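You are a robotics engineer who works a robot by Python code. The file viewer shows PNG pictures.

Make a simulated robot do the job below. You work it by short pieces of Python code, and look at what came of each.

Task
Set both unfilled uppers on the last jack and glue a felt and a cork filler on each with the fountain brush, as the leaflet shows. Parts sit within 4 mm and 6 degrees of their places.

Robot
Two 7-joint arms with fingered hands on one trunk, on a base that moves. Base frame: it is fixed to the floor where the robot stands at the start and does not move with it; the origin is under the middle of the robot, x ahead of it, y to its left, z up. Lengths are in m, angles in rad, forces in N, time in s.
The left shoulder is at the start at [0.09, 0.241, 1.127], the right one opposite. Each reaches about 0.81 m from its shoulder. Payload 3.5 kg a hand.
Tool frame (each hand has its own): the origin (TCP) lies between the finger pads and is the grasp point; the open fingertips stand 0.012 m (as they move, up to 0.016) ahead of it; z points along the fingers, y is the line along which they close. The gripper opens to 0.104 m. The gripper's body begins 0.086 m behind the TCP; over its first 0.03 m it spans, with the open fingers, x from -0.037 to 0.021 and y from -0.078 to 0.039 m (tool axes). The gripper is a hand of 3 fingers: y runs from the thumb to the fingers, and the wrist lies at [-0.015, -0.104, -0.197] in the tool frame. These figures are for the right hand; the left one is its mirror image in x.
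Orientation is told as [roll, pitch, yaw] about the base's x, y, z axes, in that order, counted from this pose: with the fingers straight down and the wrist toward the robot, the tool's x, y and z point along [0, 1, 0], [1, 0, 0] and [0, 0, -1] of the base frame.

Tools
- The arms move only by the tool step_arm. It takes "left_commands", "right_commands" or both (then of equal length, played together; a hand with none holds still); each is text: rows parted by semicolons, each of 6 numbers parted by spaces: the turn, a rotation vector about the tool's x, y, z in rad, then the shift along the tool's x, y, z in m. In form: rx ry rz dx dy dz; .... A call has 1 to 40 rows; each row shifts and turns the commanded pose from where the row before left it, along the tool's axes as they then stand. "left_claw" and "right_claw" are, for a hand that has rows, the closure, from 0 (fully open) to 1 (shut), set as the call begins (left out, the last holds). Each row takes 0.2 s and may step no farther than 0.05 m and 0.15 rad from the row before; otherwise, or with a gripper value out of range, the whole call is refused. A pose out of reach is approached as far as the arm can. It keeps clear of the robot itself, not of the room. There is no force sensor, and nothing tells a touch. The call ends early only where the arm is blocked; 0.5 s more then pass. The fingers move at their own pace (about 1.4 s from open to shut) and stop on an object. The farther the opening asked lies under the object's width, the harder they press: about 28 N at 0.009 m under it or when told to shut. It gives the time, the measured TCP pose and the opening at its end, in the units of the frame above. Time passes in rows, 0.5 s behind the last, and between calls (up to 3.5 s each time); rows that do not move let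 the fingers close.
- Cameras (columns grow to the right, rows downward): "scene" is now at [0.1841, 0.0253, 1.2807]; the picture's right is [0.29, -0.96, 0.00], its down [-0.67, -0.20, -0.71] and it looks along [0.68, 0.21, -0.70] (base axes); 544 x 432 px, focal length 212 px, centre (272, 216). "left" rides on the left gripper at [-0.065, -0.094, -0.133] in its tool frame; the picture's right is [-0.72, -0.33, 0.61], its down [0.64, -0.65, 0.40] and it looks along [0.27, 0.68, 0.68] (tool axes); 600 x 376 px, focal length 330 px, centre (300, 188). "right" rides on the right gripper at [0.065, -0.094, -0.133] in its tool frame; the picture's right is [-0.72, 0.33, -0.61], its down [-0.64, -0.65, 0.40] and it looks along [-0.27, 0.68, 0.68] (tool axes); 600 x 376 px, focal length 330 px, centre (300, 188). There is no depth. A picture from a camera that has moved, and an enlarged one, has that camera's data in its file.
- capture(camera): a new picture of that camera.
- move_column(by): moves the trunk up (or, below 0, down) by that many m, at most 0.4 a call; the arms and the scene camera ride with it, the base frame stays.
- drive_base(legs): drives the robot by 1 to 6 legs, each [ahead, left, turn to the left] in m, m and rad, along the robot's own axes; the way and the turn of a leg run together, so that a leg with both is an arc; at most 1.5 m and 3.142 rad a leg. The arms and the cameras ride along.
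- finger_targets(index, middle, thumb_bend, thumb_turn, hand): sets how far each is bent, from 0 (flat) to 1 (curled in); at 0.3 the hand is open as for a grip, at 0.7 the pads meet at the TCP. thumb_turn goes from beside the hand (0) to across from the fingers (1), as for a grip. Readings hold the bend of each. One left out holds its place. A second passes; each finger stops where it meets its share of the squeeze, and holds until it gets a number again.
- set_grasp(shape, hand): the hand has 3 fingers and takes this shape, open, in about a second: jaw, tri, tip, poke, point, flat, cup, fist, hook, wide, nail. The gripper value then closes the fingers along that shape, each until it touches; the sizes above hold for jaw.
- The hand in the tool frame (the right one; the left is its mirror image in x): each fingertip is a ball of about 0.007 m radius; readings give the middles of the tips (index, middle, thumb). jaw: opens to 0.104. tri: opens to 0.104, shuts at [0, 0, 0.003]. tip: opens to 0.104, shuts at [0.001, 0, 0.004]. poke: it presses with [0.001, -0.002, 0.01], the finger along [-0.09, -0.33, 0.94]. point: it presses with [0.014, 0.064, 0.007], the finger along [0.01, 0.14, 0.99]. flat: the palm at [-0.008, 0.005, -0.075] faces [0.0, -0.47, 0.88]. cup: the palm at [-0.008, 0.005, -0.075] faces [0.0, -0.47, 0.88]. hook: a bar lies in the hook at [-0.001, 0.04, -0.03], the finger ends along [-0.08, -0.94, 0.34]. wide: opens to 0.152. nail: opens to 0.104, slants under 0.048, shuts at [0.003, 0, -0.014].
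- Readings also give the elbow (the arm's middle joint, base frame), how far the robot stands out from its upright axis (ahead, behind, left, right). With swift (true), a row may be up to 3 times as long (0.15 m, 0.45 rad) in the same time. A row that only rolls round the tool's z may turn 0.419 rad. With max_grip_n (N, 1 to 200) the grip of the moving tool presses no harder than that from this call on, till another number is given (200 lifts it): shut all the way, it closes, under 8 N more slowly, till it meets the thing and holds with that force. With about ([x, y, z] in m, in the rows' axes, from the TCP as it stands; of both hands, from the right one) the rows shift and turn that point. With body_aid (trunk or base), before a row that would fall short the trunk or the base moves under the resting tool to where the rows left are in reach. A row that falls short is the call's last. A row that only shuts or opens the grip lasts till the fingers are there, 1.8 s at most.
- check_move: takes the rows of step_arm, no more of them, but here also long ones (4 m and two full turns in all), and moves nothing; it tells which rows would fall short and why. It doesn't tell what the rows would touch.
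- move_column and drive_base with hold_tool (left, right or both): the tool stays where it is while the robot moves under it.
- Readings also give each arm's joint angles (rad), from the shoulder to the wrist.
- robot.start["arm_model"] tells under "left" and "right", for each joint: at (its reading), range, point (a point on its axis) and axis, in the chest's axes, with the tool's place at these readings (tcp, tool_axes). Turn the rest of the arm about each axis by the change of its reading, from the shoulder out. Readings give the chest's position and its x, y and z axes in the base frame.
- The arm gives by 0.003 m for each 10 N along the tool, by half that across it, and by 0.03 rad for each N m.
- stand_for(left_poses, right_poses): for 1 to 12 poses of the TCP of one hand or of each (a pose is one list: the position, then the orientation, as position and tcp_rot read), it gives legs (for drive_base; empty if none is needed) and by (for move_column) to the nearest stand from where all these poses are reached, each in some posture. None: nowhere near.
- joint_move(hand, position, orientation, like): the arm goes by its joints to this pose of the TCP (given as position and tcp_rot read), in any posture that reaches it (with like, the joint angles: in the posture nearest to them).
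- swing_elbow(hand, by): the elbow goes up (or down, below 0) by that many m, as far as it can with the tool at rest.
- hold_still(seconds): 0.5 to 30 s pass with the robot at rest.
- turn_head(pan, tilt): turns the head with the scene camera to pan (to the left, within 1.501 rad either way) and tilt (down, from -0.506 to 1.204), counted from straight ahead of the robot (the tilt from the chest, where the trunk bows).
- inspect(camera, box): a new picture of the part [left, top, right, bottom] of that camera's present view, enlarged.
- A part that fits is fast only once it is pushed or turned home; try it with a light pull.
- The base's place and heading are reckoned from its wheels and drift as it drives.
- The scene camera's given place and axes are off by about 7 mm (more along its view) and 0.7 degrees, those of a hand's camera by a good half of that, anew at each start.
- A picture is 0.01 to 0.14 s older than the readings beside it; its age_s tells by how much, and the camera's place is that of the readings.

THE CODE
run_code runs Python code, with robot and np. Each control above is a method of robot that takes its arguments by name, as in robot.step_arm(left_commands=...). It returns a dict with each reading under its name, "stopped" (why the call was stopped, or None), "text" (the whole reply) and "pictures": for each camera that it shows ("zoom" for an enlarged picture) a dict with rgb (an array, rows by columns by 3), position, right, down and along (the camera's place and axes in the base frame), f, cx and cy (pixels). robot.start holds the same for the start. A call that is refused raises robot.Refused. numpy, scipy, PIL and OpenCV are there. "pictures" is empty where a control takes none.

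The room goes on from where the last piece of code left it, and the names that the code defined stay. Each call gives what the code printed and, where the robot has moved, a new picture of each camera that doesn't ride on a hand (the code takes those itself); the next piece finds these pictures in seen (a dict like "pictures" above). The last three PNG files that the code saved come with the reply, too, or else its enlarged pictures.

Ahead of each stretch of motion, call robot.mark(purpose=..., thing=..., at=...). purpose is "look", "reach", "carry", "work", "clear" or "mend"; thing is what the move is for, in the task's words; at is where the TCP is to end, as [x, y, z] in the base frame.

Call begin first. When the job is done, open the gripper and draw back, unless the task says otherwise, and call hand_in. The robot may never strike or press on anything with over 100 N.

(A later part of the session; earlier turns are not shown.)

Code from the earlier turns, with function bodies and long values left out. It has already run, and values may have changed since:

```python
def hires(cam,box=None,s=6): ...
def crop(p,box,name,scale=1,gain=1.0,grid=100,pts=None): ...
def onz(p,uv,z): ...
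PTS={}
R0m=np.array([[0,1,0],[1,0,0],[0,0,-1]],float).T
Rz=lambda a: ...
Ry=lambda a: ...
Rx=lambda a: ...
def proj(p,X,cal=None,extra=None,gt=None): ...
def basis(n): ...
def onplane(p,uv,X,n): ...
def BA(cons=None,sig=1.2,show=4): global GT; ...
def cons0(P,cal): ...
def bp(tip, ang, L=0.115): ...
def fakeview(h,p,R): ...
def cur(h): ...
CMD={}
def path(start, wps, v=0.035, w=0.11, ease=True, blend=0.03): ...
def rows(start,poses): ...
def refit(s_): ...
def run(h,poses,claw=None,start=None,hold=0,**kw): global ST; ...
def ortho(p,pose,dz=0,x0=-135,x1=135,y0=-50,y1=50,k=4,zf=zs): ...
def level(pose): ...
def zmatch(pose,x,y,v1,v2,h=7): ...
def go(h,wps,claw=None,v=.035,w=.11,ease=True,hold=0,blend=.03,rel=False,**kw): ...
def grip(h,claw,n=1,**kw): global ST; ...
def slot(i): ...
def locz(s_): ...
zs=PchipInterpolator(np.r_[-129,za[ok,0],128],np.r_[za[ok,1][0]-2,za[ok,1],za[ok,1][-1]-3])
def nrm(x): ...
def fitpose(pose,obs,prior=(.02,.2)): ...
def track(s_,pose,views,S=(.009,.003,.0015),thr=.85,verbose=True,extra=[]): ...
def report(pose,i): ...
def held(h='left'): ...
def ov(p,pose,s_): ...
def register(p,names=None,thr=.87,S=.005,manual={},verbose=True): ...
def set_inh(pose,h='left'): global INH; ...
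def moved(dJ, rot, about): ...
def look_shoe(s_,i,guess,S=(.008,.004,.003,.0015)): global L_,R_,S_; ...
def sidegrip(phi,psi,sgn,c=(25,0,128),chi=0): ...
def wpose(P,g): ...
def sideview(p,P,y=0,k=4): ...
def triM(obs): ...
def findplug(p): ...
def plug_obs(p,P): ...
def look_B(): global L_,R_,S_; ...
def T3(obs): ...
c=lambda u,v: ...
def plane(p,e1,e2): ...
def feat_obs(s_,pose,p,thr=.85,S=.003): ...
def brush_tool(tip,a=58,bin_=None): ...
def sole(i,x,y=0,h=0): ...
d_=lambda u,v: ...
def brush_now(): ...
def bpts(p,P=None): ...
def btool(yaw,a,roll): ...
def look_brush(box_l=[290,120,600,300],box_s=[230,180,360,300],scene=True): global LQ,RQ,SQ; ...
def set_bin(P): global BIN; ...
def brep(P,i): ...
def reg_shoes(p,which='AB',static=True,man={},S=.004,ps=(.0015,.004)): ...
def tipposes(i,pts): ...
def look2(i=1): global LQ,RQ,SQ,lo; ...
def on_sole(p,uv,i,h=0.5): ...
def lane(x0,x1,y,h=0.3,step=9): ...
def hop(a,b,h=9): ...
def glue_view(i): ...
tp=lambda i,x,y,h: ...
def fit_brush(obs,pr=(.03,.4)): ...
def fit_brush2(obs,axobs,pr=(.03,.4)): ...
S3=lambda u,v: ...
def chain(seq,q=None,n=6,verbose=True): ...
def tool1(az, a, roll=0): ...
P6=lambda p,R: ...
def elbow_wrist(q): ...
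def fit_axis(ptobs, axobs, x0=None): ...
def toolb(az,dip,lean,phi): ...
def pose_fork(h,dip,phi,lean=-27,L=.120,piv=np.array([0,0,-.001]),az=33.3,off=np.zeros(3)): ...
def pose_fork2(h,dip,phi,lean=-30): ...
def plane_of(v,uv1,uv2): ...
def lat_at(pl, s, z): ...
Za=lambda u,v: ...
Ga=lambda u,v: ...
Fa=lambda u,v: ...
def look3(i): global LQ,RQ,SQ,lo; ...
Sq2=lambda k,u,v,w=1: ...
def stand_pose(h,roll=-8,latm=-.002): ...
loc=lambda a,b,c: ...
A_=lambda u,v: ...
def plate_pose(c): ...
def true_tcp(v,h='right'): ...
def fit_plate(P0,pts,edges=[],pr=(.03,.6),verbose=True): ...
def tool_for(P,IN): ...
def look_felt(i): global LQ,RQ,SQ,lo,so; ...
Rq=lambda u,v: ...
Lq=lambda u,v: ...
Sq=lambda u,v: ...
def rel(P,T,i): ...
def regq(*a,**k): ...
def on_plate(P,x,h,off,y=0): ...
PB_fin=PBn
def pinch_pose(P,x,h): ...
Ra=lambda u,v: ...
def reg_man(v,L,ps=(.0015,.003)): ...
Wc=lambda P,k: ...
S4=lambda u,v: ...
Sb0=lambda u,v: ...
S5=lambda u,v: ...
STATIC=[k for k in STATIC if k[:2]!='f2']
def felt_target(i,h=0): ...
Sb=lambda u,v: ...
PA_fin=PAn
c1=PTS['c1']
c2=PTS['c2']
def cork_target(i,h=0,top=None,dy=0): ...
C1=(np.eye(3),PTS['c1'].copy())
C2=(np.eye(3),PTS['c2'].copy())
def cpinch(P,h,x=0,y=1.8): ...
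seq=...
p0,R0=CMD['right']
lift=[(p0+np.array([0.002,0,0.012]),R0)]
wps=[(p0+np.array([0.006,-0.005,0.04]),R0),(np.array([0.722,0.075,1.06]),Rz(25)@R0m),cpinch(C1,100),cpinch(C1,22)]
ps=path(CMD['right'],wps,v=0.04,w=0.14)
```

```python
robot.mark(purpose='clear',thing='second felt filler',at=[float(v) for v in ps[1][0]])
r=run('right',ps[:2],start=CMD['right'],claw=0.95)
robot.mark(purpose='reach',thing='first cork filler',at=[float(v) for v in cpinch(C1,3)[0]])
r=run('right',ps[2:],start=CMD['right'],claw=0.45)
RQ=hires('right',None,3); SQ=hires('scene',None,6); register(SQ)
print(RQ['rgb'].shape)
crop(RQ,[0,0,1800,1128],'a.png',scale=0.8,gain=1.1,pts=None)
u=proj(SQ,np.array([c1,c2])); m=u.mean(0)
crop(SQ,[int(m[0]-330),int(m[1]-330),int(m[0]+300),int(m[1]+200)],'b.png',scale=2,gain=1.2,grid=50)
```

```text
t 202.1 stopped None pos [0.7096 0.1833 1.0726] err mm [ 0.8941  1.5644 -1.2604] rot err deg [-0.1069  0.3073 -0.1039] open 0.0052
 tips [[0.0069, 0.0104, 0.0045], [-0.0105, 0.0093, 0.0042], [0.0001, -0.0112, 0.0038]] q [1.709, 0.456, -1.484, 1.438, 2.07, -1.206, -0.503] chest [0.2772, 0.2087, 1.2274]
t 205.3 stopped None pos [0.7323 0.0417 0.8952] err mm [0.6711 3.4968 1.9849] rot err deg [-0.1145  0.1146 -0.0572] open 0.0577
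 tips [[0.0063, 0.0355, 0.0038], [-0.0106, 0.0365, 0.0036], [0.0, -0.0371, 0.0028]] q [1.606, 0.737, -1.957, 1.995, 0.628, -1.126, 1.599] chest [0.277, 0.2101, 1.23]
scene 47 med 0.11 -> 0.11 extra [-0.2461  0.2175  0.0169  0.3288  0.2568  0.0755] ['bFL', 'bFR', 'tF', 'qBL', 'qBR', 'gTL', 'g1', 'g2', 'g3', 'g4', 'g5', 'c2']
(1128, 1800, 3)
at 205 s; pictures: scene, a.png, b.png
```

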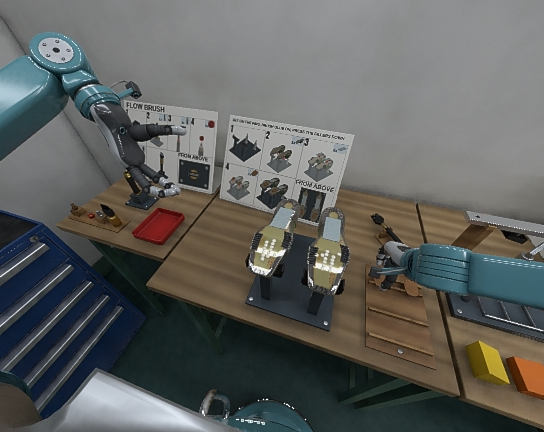

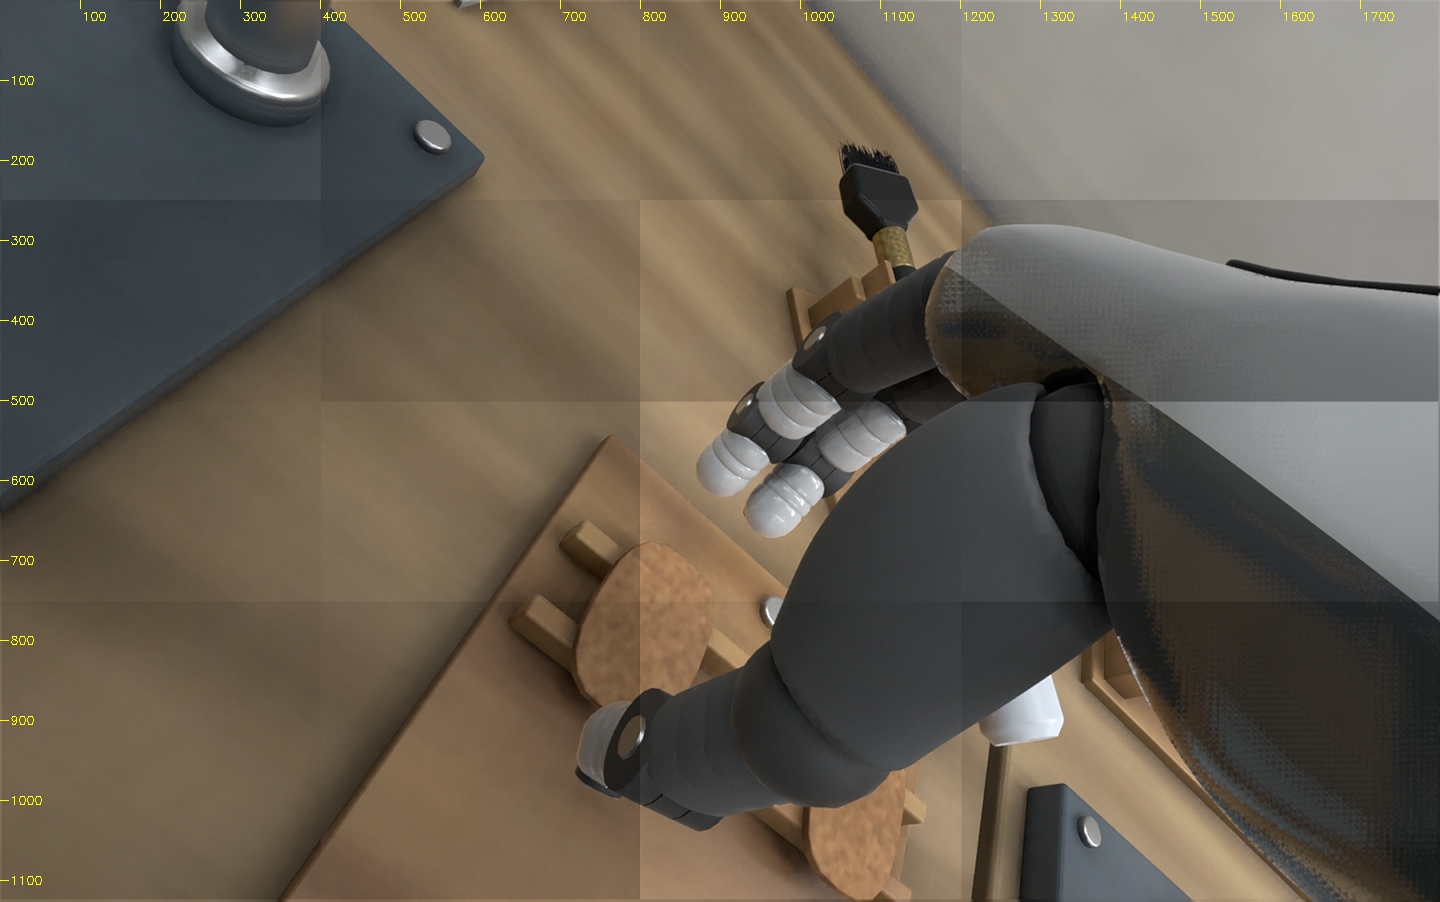

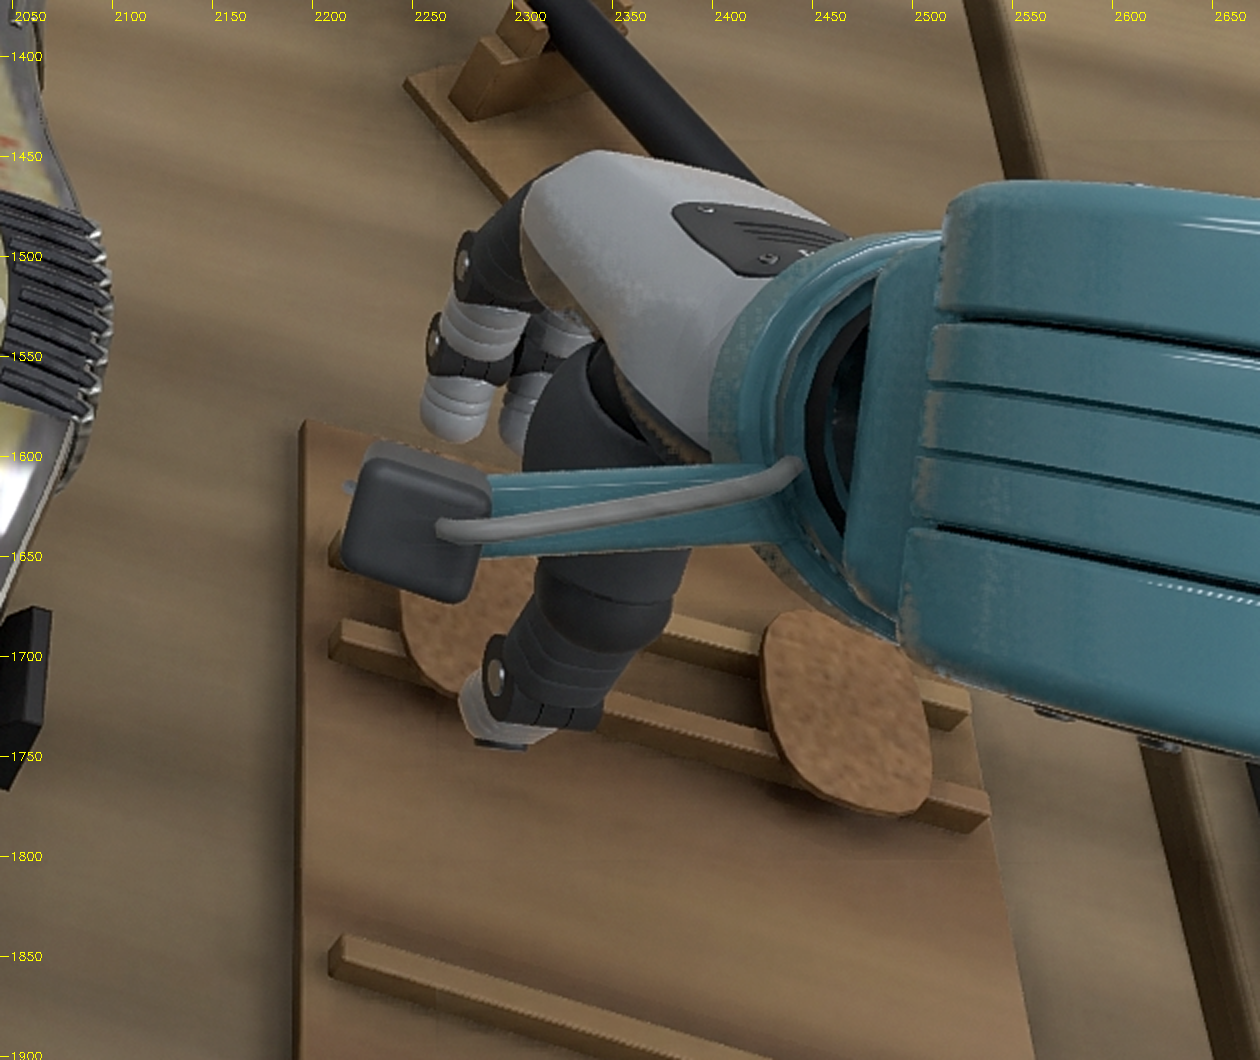

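```python
R1=hires('right',None,6)
S1=SQ
crop(R1,[1200,1040,2100,2060],'a.png',scale=1.1,gain=1.3,grid=50)
crop(S1,[2180,1520,2380,1780],'b.png',scale=4,gain=1.3,grid=20)
crop(S1,[2400,1640,2560,1820],'c.png',scale=6,gain=1.3,grid=20)
```

```text
at 205 s; pictures: a.png, b.png, c.png
```

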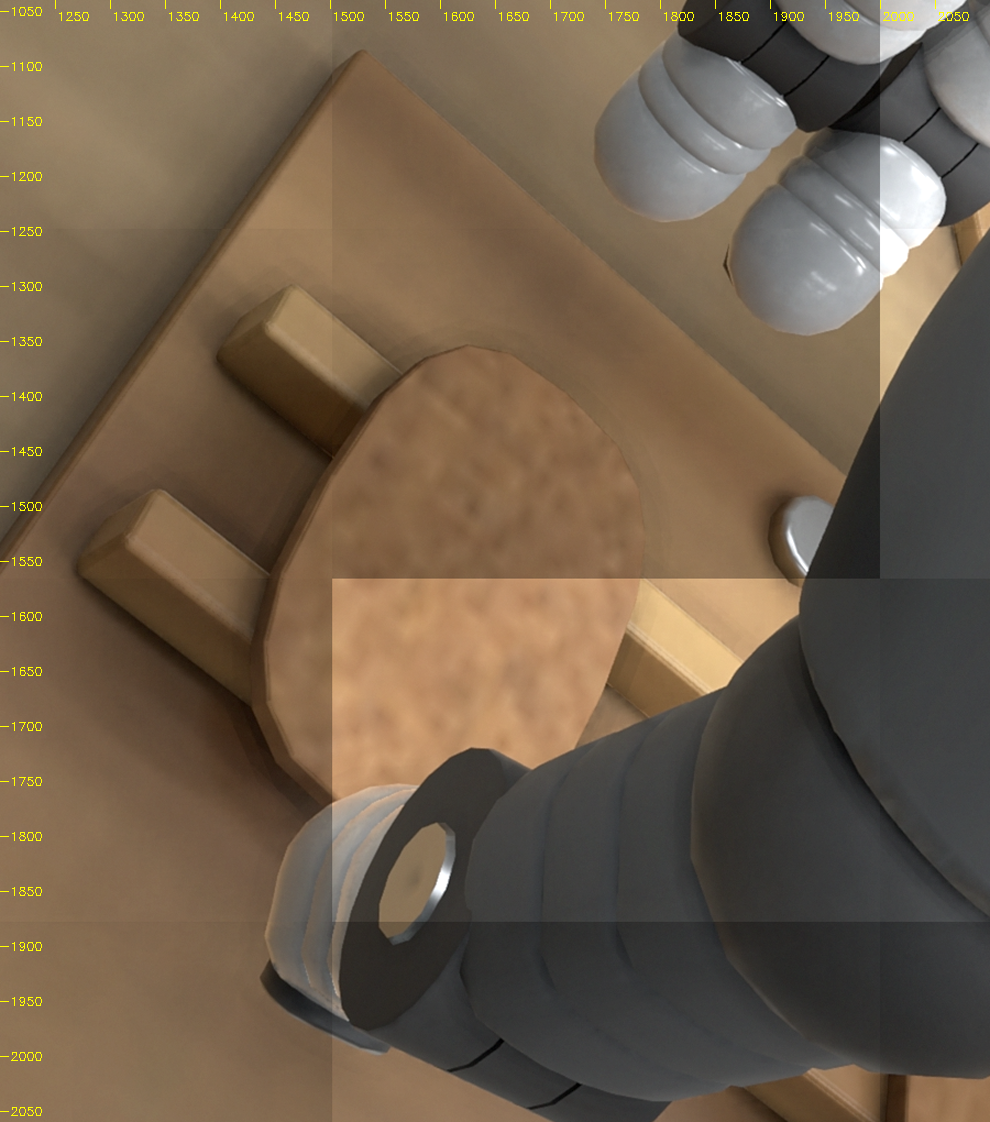

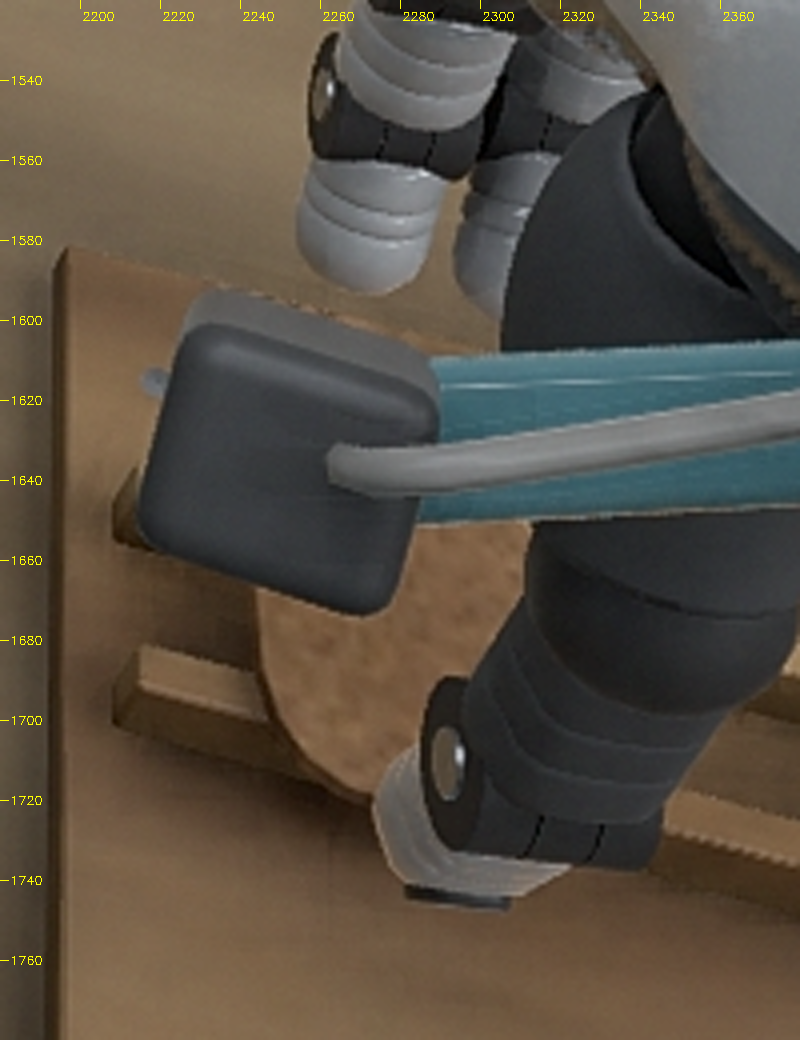

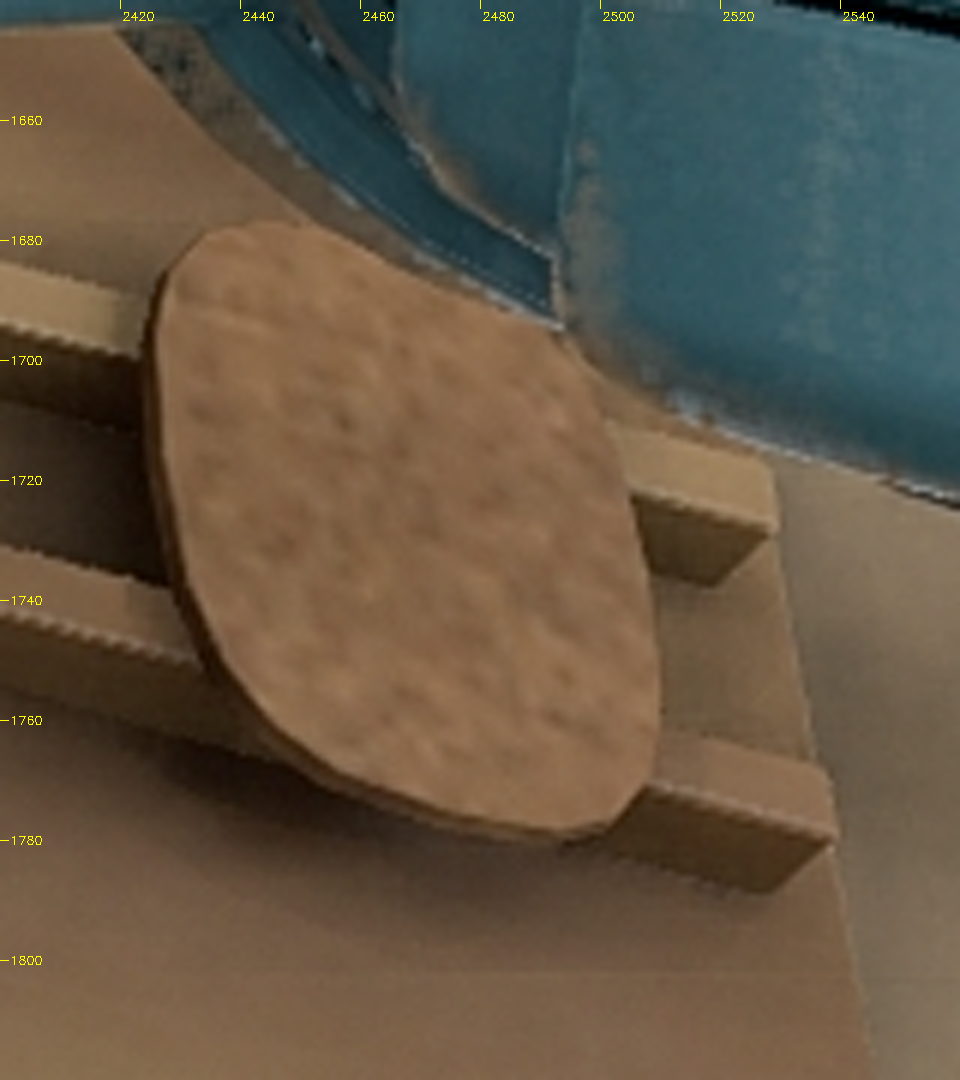

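```python
crop(R1,[1960,1880,2420,2256],'a.png',scale=2.6,gain=1.3,grid=50)
crop(R1,[1240,1270,1600,1720],'b.png',scale=2.6,gain=1.4,grid=50)
crop(R1,[2380,1650,2900,2200],'c.png',scale=2,gain=1.2,grid=50)
print(onz(S1,(2215,1692),.867),onz(S1,(2216,1682),.867),onz(S1,(2539.5,1779),.867),onz(S1,(2537.5,1768.5),.867),onz(S1,(2529.5,1728.5),.867),onz(S1,(2528,1717.5),.867))
```

```text
[0.7188 0.0638 0.867 ] [0.724  0.0633 0.867 ] [ 0.7168 -0.0658  0.867 ] [ 0.7216 -0.0659  0.867 ] [ 0.7404 -0.0662  0.867 ] [ 0.7458 -0.0665  0.867 ]
at 205 s; pictures: a.png, b.png, c.png
```

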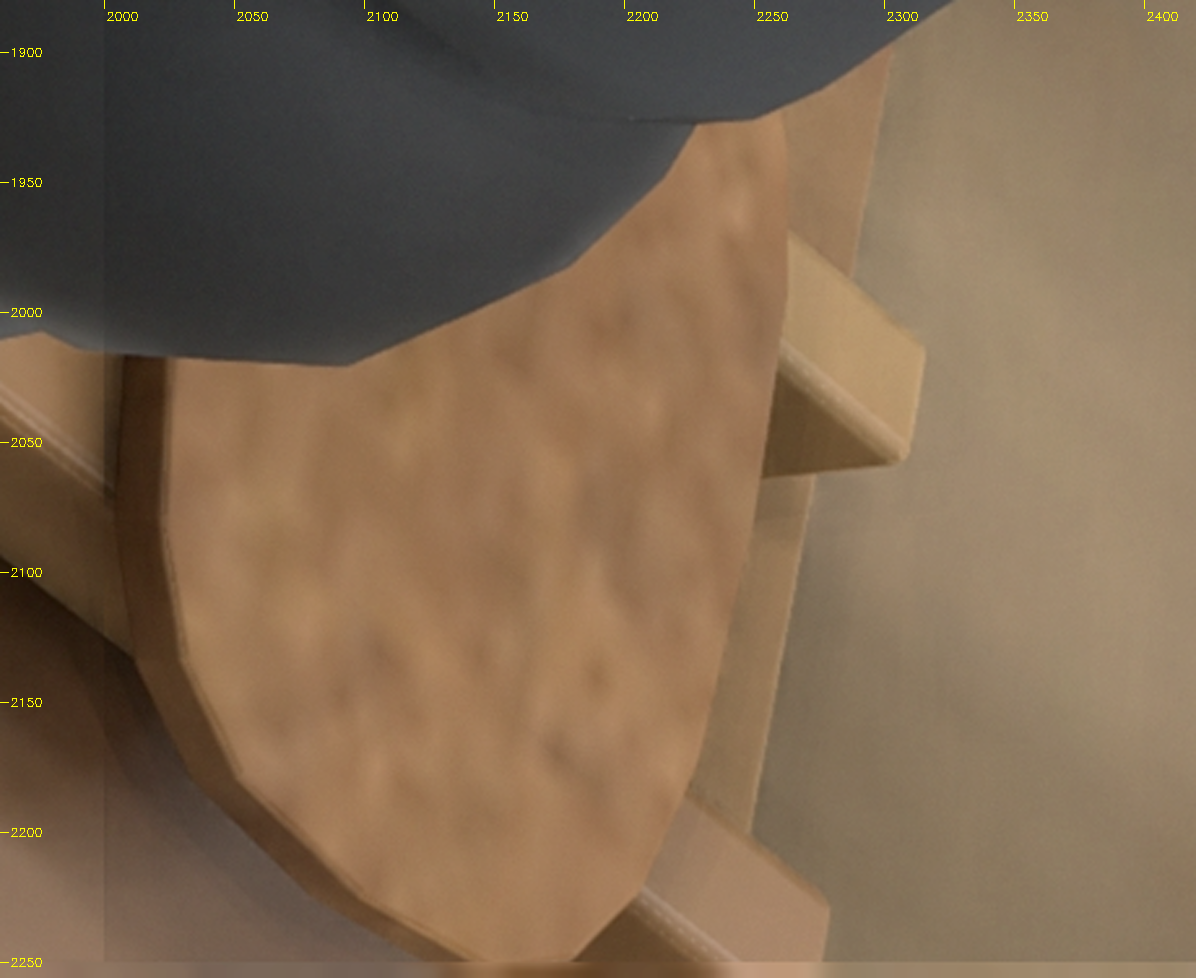

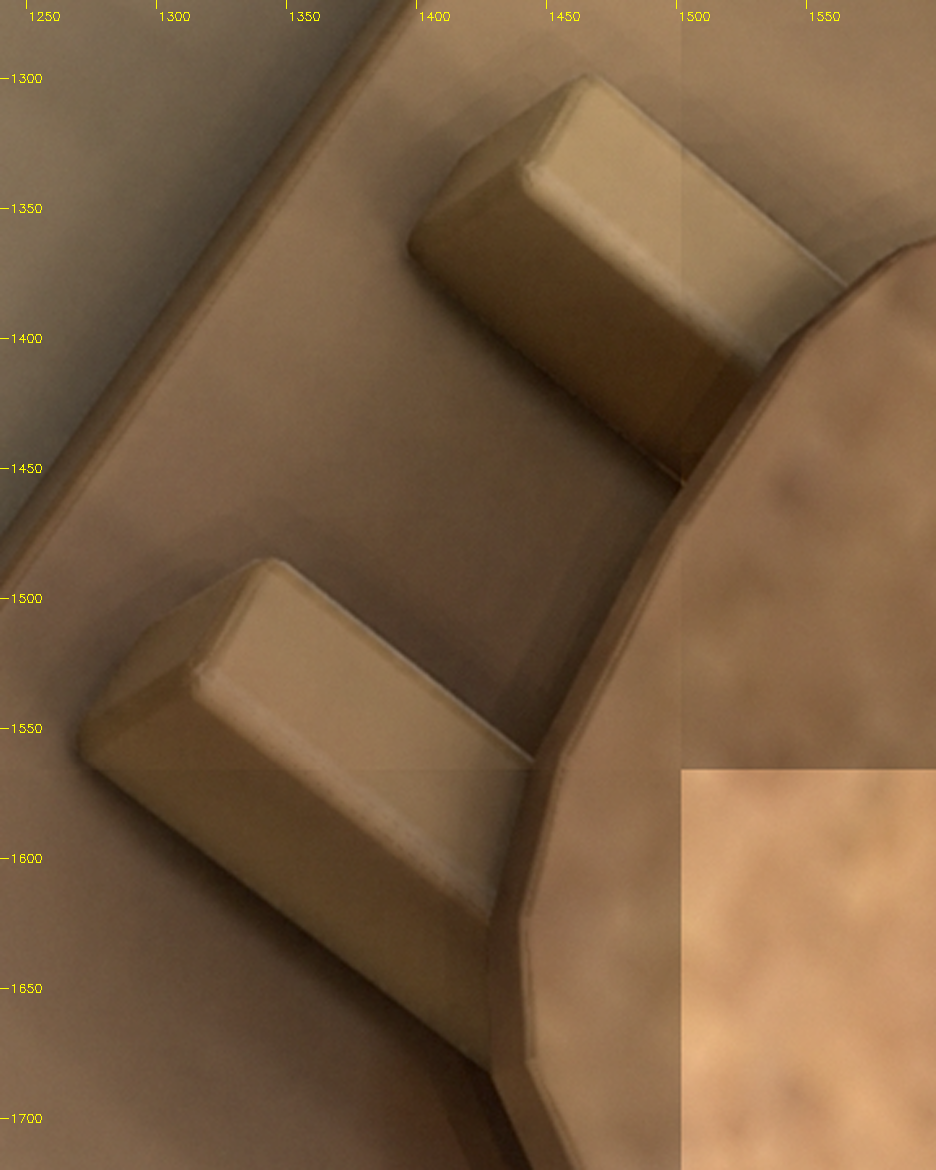

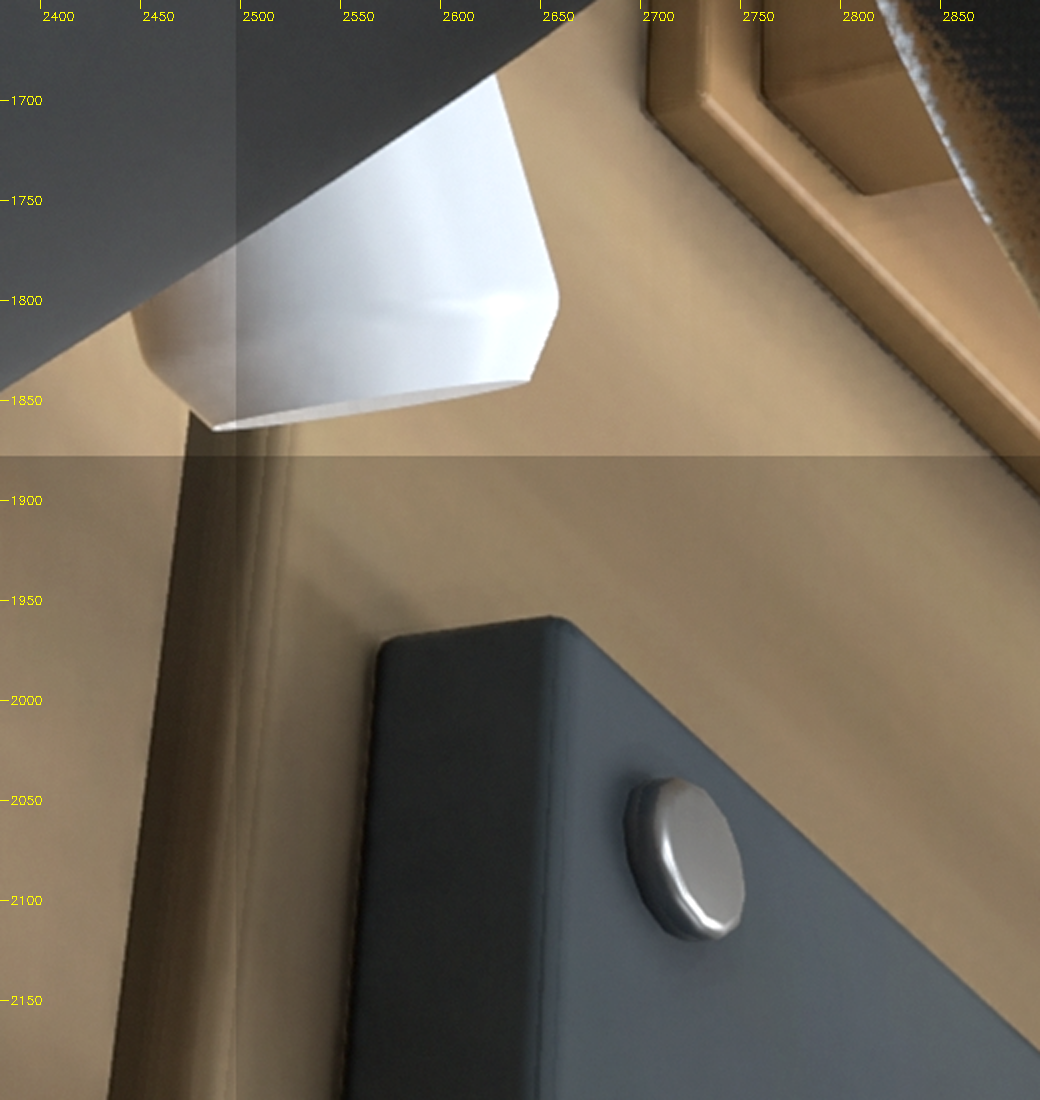

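```python
from scipy.optimize import least_squares
ZR=0.867
railR=[((-1,-1,1,0),(1317,1531)),((-1,1,1,0),(1343,1485)),((-1,-1,1,1),(1270,1557)),((1,-1,1,0),(1444,1337)),((1,1,1,0),(1466,1298)),((1,-1,1,1),(1396,1366)),((1,-1,-1,0),(2308,2055)),((1,1,-1,0),(2315.5,2014)),((-1,1,-1,0),(2279,2227))]
railS=[((-1,-1,1,0),(2215,1692)),((-1,1,1,0),(2216,1682)),((-1,-1,1,1),(2208.3,1701)),((-1,-1,-1,0),(2539.5,1779)),((-1,1,-1,0),(2537.5,1768.5)),((1,-1,-1,0),(2529.5,1728.5)),((1,1,-1,0),(2528,1717.5)),((-1,-1,-1,1),(2528,1789)),((1,-1,-1,1),(2518.7,1737.5))]
def railpt(k,a):
    x0,y0,yaw,sp,w,L,H=a
    return np.array([x0,y0,ZR])+Rz(yaw)@np.array([k[0]*sp/2+k[1]*w/2,k[2]*L/2,-k[3]*H])/1000
k1t=[(1625,1354),(1666,1361),(1718,1396),(1762,1444),(1782,1485),(1786,1535),(1779,1576),(1753,1660),(1725,1717),(1588,1365),(1544,1403),(1505,1470),(1459,1558),(1443,1622),(1445,1678),(1470,1722),(1514,1763)]
k1b=[(1448,1562),(1428,1624),(1430,1683)]
k2s=[(2448.3,1676.8),(2434.2,1679.2),(2427.5,1685.8),(2426,1696.7),(2427.5,1720),(2431.2,1737.5),(2437.5,1751.7),(2445.8,1761.7),(2456.7,1768.8),(2478.3,1776.7),(2493.3,1778.7),(2502,1776.7),(2508.7,1768.3),(2510.2,1756.7),(2508.3,1738.3),(2504.7,1720),(2500,1708.3)]
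k2t=[(2026,2018),(2024.6,2082),(2032,2134),(2054,2179),(2100,2222),(2181,2248),(2206,2222),(2225,2182),(2246.5,2099),(2262.7,1995),(2262,1930)]
k2b=[(2007.7,2018),(2005,2080),(2012,2134)]
def sedist(q,a,b,n):
    r=np.hypot(q[0],q[1]); f=(abs(q[0]/a)**n+abs(q[1]/b)**n)**(1/n)
    return r*(1-1/f)
def res(x):
    R1['extra']=x[:6]; a=x[6:13]; c1_=x[13:16]; c2_=x[16:19]; A,B,N,T=x[19:23]
    o=[]
    for k,uv in railR: o+=list((proj(R1,railpt(k,a)[None])[0]-uv)/3)
    for k,uv in railS: o+=list((proj(S1,railpt(k,a)[None])[0]-uv)/0.6)
    def cd(v,uv,c,z):
        q=Rz(-c[2])@(onz(v,uv,z)-np.array([c[0],c[1],z]))*1000
        return sedist(q,A,B,N)/0.25
    o+=[cd(R1,u,c1_,ZR+T/1000) for u in k1t]+[cd(R1,u,c1_,ZR) for u in k1b]
    o+=[cd(S1,u,c2_,ZR+T/1000) for u in k2s]+[cd(R1,u,c2_,ZR+T/1000) for u in k2t]+[cd(R1,u,c2_,ZR) for u in k2b]
    o+=list((proj(R1,PTS['bBR'][None])[0]-np.array([1082,338]))/10)
    o+=list(x[:3]/0.003)+list(x[3:6]/0.003)
    return np.array(o)
x0=np.r_[np.zeros(6),0.732,-0.001,-1,24,5,130,8,0.7316,0.0364,0,0.7316,-0.0386,0,22.5,16,2.6,2]
s=least_squares(res,x0,x_scale=np.r_[np.ones(6)*.001,.001,.001,1,1,1,1,1,.001,.001,1,.001,.001,1,1,1,.2,1],loss='soft_l1')
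res(s.x); print(np.round(s.fun,1)); print(np.round(s.x[:6]*1000,2)); print(s.x[6:13],s.x[13:16],s.x[16:19],s.x[19:])
J=s.jac; print('sd',np.sqrt(np.diag(np.linalg.inv(J.T@J)))[:6]*1000)
tp=true_tcp(R1); print(tp, (tp[0]-cur('right')[0])*1000)
RA=s.x[6:13]; CK=s.x[19:23]; c1f=s.x[13:16]; c2f=s.x[16:19]
```

```text
[-0.1 -0.3  0.5  0.7  0.2  0.  -0.4 -0.4  0.1  0.6  0.3  0.2  0.5 -0.   0.2 -0.2  0.6  0.   0.1 -0.8 -1.7 -0.4  0.   1.1 -0.2  0.6 -0.4 -0.  -0.1
 -1.  -0.9  0.3  0.6 -0.1  0.3  0.6 -1.1 -0.4  0.6 -0.2  0.2 -0.5 -1.   0.7 -0.2 -0.4  0.9 -0.5 -0.   0.1  0.7 -1.1 -2.1 -1.   0.3  0.5  0.9 -0.3
  1.  -0.2  0.3  0.2  0.6  0.7 -0.2  0.6 -0.1  0.1  0.  -0.2  0.1  0.5  0.1 -0.1 -1.   0.1  0.2 -0.3  0.3 -0.   0.   0.2 -0.1 -0.1 -0.  -0.7  0.3
  0.4 -0.2  0.2  0.7  0.1  0.2  0.4  0.1]
[0.55 2.2  0.28 0.65 1.23 0.43]
[  0.7323  -0.0013  -1.0717  23.9975   4.945  129.5283   9.21  ] [ 0.7336  0.0363 -1.1102] [ 0.7318 -0.0391 -1.621 ] [22.9055 15.9264  2.8707  2.6901]
sd [0.6002 0.5655 0.4942 2.6403 2.7655 1.9471]
(array([0.7314, 0.0397, 0.8946]), array([[ 0.0014,  1.    , -0.0006],
       [ 1.    , -0.0014, -0.0023],
       [-0.0023, -0.0006, -1.    ]])) [-0.9068 -1.9574 -0.5895]
at 205 s; pictures: none, as the robot has not moved
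```

```python
TH=CK[3]
C1=(Rz(c1f[2]),np.array([c1f[0],c1f[1],ZR+TH/1000])); C2=(Rz(c2f[2]),np.array([c2f[0],c2f[1],ZR+TH/1000]))
def cpinch(P,h,x=-0.3,y=1.8,pitch=-0.9): return P[1]+P[0]@np.array([x,y,h])/1000, P[0]@Ry(pitch)@R0m
tp,tR=true_tcp(R1); cp,cR=cur('right')
off=tp-cp
tips=np.array([[0.0063,0.0355,0.0038],[-0.0106,0.0365,0.0036],[0,-0.0371,0.0028]])
print(proj(R1,tp+tips@tR.T))
g,gR=cpinch(C1,1.9)
robot.mark(purpose='reach',thing='first cork filler',at=[float(v) for v in g-off])
ps=[(cpinch(C1,h)[0]-off,gR) for h in (18,11,6,3,1.9)]
r=run('right',ps,start=cur('right'),claw=0.45)
R2=hires('right',None,6); R2['extra']=R1['extra'].copy()
def railpts(keys): return np.array([railpt(k,RA) for k in keys])
KEYS=[(-1,-1,1,0),(-1,1,1,0),(-1,-1,1,1),(1,-1,1,0),(1,1,1,0),(1,-1,1,1),(1,-1,-1,0),(1,1,-1,0),(-1,1,-1,0),(-1,-1,-1,0)]
u=proj(R2,railpts(KEYS)); print(np.round(u))
def outline(P,z=0,n=36):
    t=np.linspace(0,2*np.pi,n,endpoint=False); e=2/CK[2]
    q=np.c_[CK[0]*np.sign(np.cos(t))*abs(np.cos(t))**e,CK[1]*np.sign(np.sin(t))*abs(np.sin(t))**e,np.full(n,z)]/1000
    return P[1]+q@P[0].T
crop(R2,[1300,1000,2200,2060],'a.png',scale=1.15,gain=1.3,grid=50,pts=np.r_[railpts(KEYS),outline(C1)])
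crop(R2,[2050,1700,2750,2256],'b.png',scale=1.7,gain=1.3,grid=50,pts=np.r_[railpts(KEYS),outline(C2)])
```

```text
[[1804.7041 1189.0895]
 [1928.6323 1287.5572]
 [1557.3074 1895.1554]]
t 206.7 stopped None pos [0.734  0.0368 0.8714] err mm [-0.2546 -3.2888 -0.7796] rot err deg [ 0.057  -0.0178  0.0798] open 0.0577
 tips [[0.0063, 0.0355, 0.0038], [-0.0106, 0.0365, 0.0036], [0.0, -0.0371, 0.0028]] q [1.541, 0.733, -1.962, 1.962, 0.545, -1.11, 1.642] chest [0.277, 0.2101, 1.23]
[[1397. 1426.]
 [1424. 1381.]
 [1342. 1462.]
 [1521. 1222.]
 [1544. 1184.]
 [1468. 1261.]
 [2450. 1994.]
 [2454. 1950.]
 [2434. 2177.]
 [2429. 2229.]]
at 207 s; pictures: scene, a.png, b.png
```

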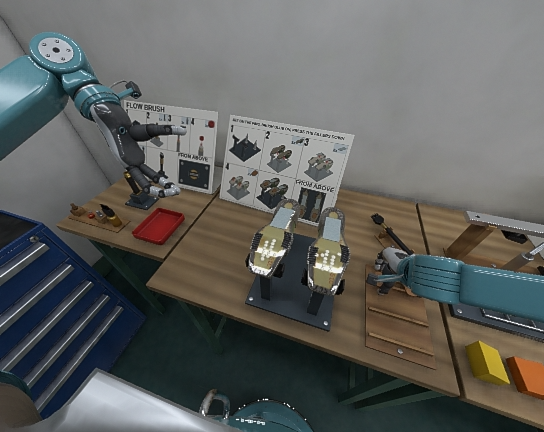

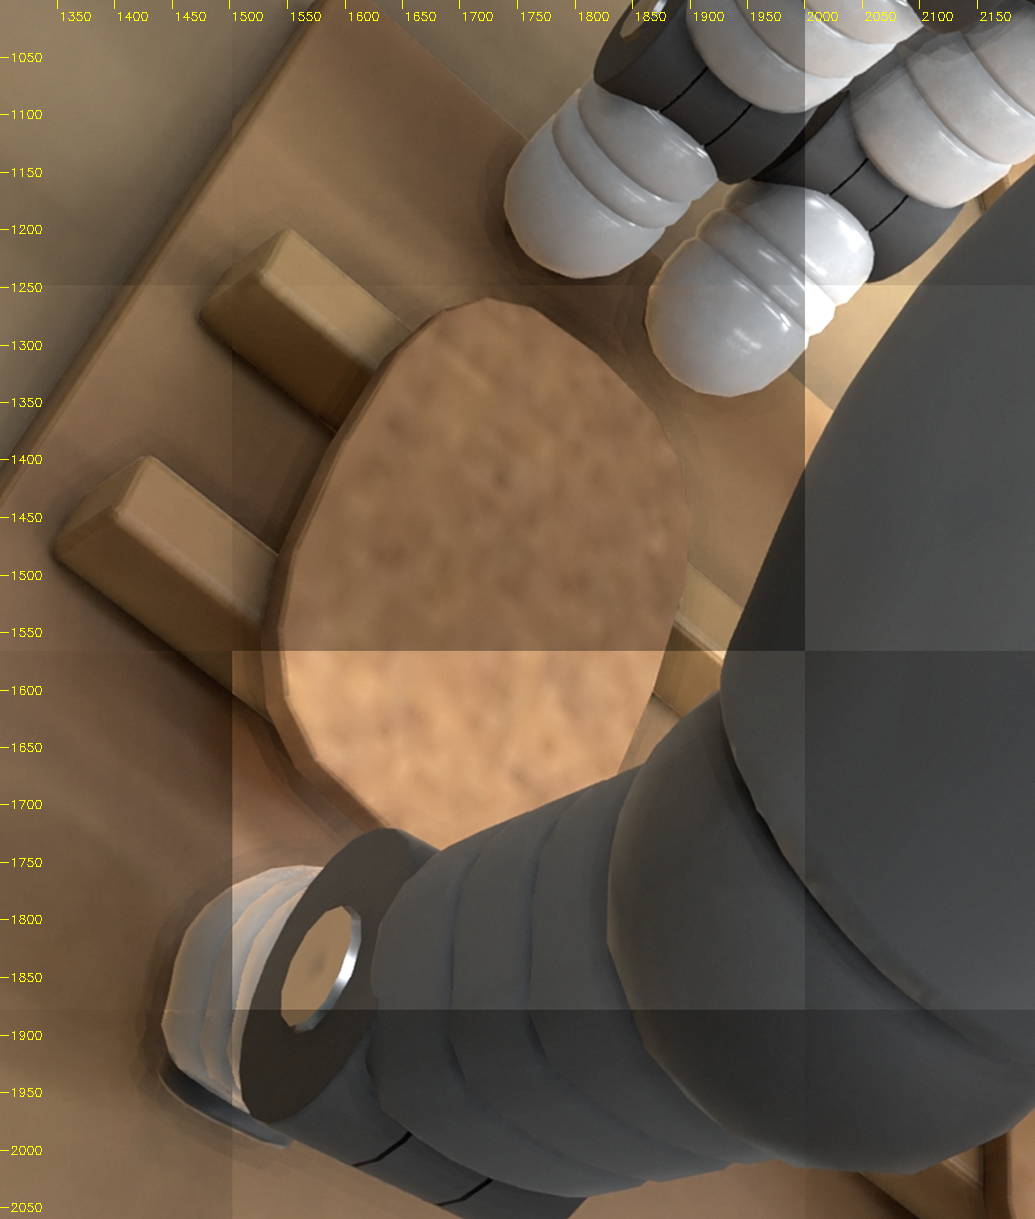

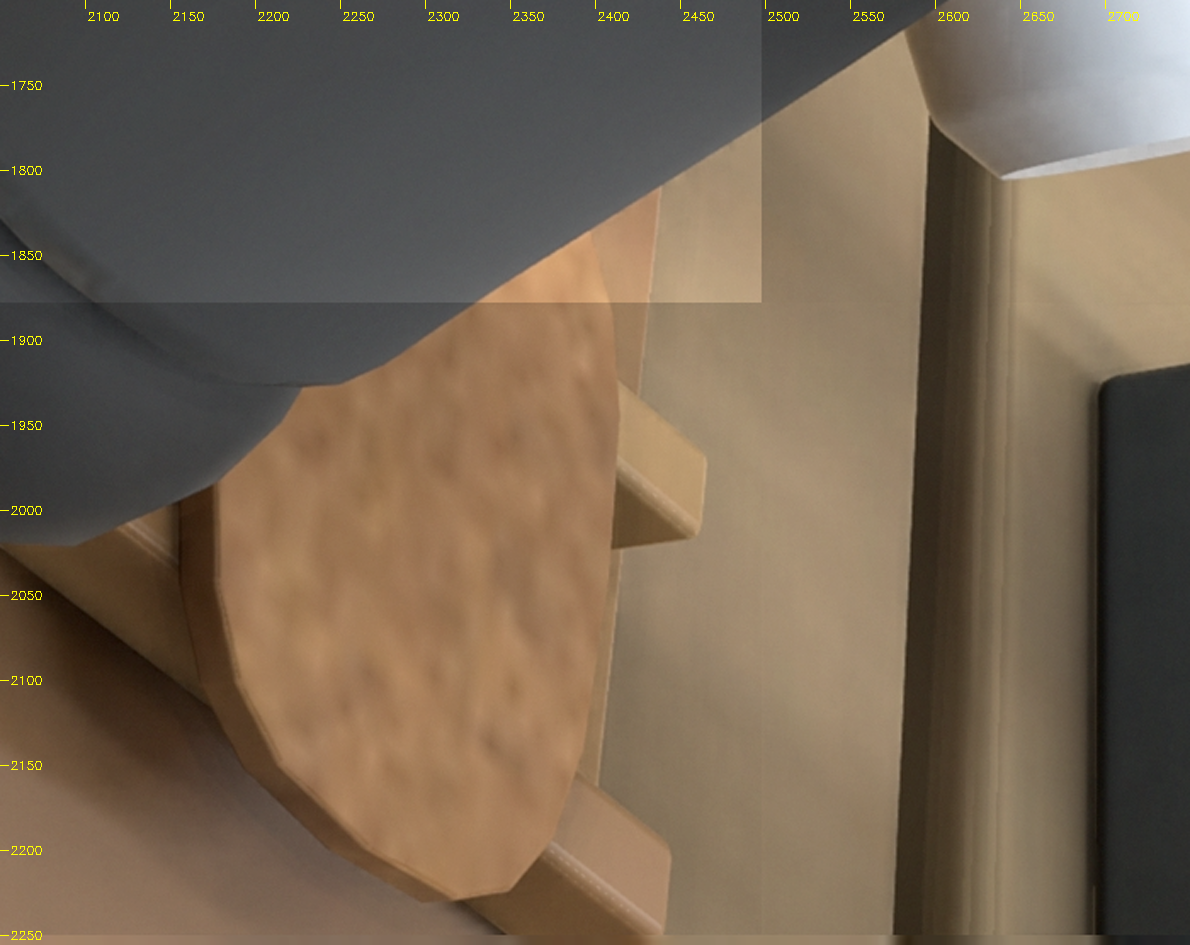

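```python
uvs=[(1403,1445),(1430,1397),(1346,1479),(1527,1238),(1550,1199),(1473,1275),(2459,2014),(2465,1970),(2444,2200)]
def regr(v,L,ps=(.003,.003)):
    def f(e):
        return np.r_[np.concatenate([(proj(v,X[None],extra=e)[0]-uv)/2 for X,uv in L]),e[:3]/ps[0],e[3:]/ps[1]]
    s=least_squares(f,np.zeros(6),x_scale=.001,loss='soft_l1'); v['extra']=s.x
    print('extra',np.round(s.x*1000,2),'res',np.round(s.fun[:-6]*2,1))
regr(R2,list(zip(railpts(KEYS[:9]),np.array(uvs,float))))
tp,tR=true_tcp(R2); print(tp,(tp-cur('right')[0])*1000)
print('tips in cork frame mm',((tp+tips@tR.T)-C1[1])@C1[0]*1000)
```

```text
extra [ 0.    0.91  1.66  0.77  0.04 -1.81] res [-1.3 -0.5 -0.3  1.2  0.9  0.4  0.2 -1.1  0.1  0.   0.2  0.6  1.2  0.1 -0.9 -0.3 -0.  -0.3]
[0.7347 0.0358 0.87  ] [ 0.6655 -1.0145 -1.4112]
tips in cork frame mm [[ 36.6001   5.8886  -2.9299]
 [ 37.6484 -11.0083  -2.7131]
 [-35.987   -0.6334  -3.0978]]
at 207 s; pictures: none, as the robot has not moved
```

```python
r=grip('right',0.655,max_grip_n=5)
R3=hires('right',[200,150,400,360],6); R3['extra']=R2['extra'].copy()
crop(R3,[1300,1000,2200,2060],'a.png',scale=1.15,gain=1.3,grid=50,pts=proj(R3,np.r_[railpts(KEYS),outline(C1)]))
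```

```text
t 208.1 None pos [0.734, 0.0371, 0.8716] [0.001, -0.016, -0.018] open 0.0404 tips [[0.0061, 0.0282, 0.004], [-0.0101, 0.0259, 0.0035], [-0.0001, -0.0288, 0.0027]] [0.55, 0.56, 0.54, 1.0]
at 208 s; pictures: scene, a.png
```

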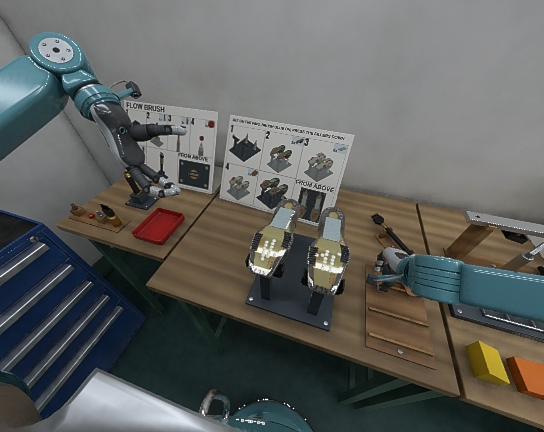

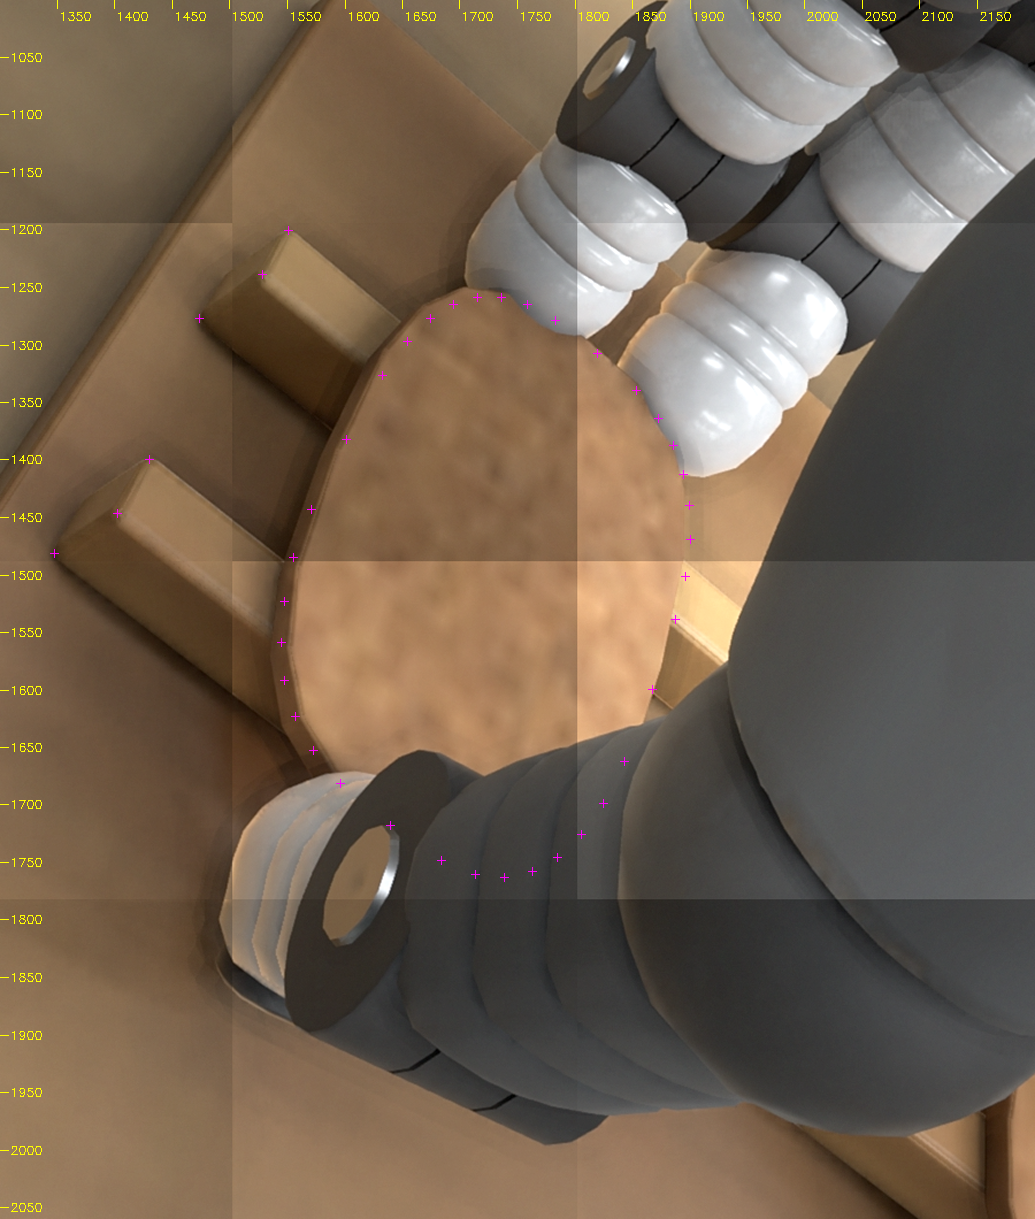

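```python
def fit_cork(P0,obs,free=(1,1,1,1,1,1),pr=(.005,.005,.005,10,10,10),verbose=True):
    # obs: list of (view,uv,zrel_mm,sig_mm)
    free=np.array(free,bool); pr=np.array(pr,float)
    def mk(x):
        z=np.zeros(6); z[free]=x
        return P0[0]@Rz(z[5])@Ry(z[4])@Rx(z[3]), P0[1]+P0[0]@z[:3]
    def f(x):
        R,t=mk(x); o=[]
        for v,uv,z,sg in obs:
            X=onplane(v,uv,t+R[:,2]*z/1000,R[:,2]); q=(X-t)@R*1000
            o.append(sedist(q,*CK[:3])/sg)
        return np.r_[o,x/pr[free]]
    s=least_squares(f,np.zeros(free.sum()),x_scale=pr[free]/5,loss='soft_l1')
    if verbose:
        sc=np.array([1000,1000,1000,1,1,1])[free]
        print('delta',np.round(s.x*sc,2),'sd',np.round(np.sqrt(np.diag(np.linalg.inv(s.jac.T@s.jac)))*sc,2),'res',np.round(s.fun[:len(obs)],1))
    return mk(s.x)
e3=[(1708.7,1250.4),(1741.7,1254),(1813,1295.7),(1834.8,1317),(1893,1404),(1900,1452),(1891,1495.7),(1882.6,1548),(1861,1624),(1674,1262.6),(1634.8,1306),(1595.7,1387),(1562.6,1495.7),(1551,1565),(1563.5,1621.7),(1591,1668)]
Cg=fit_cork(C1,[(R3,u,0,.25) for u in e3],free=(1,1,0,0,0,1))
tp,tR=true_tcp(R3)
CIN=(tR.T@Cg[0],tR.T@(Cg[1]-tp)); print(CIN)
def ctool(P,IN):
    R=P[0]@IN[0].T; return P[1]-R@IN[1],R
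print(ctool(Cg,CIN),tp, tool_for(Cg,CIN))
for k in ('c1','c2'):
    if k in STATIC: STATIC.remove(k)
T1=cork_target(1,dy=-1)
def up(P,h): return P[0],P[1]+P[0][:,2]*h/1000
cp,cR=cur('right')
g=ctool(up(T1,22),CIN)
first=[(cp+np.array([0,0,z]),cR) for z in (0.003,0.009,0.017)]
wps=[(cp+np.array([0,0,0.06]),cR),(np.array([0.70,0.05,1.085]),cR),(ctool(up(T1,55),CIN)[0],g[1]),g]
ps=first+path(first[-1],wps,v=0.035,w=0.1,blend=0.04)
print(len(ps)); print(np.round([p for p,_ in ps],3))
print(robot.check_move(right_commands=rows((cp,cR),ps))['text'][:200])
```

```text
delta [0.55 0.11 3.97] sd [0.13 0.11 1.  ] res [-0.1 -0.4  0.4 -1.   1.2  2.1 -0.9  0.4  0.5  0.8  1.1  0.7 -1.3  0.7  0.2  0. ]
(array([[ 0.0661,  0.9978, -0.    ],
       [ 0.9977, -0.0661,  0.0161],
       [ 0.0161, -0.0011, -0.9999]]), array([ 0.0003, -0.0005,  0.0005]))
(array([0.7347, 0.0361, 0.8702]), array([[ 0.0163,  0.9997,  0.0161],
       [ 0.9999, -0.0163, -0.0003],
       [-0.    ,  0.0161, -0.9999]])) [0.7347 0.0361 0.8702] (array([0.7347, 0.0361, 0.8702]), array([[ 0.0163,  0.9997,  0.0161],
       [ 0.9999, -0.0163, -0.0003],
       [-0.    ,  0.0161, -0.9999]]))
19
[[0.734 0.037 0.875]
 [0.734 0.037 0.881]
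 [0.734 0.037 0.889]
 [0.734 0.037 0.904]
 [0.731 0.038 0.938]
 [0.725 0.041 0.972]
 [0.718 0.043 1.006]
 [0.71  0.046 1.039]
 [0.702 0.054 1.067]
 [0.693 0.074 1.083]
 [0.683 0.104 1.087]
 [0.672 0.137 1.088]
 [0.662 0.17  1.089]
 [0.651 0.203 1.09 ]
 [0.641 0.236 1.091]
 [0.63  0.268 1.092]
 [0.623 0.296 1.087]
 [0.62  0.314 1.073]
 [0.622 0.313 1.061]]
every row is in reach
right fingertips at the last pose, as now bent (base frame): [[0.65, 0.317, 1.062], [0.648, 0.301, 1.063], [0.595, 0.317, 1.051]]
at 208 s; pictures: scene
```

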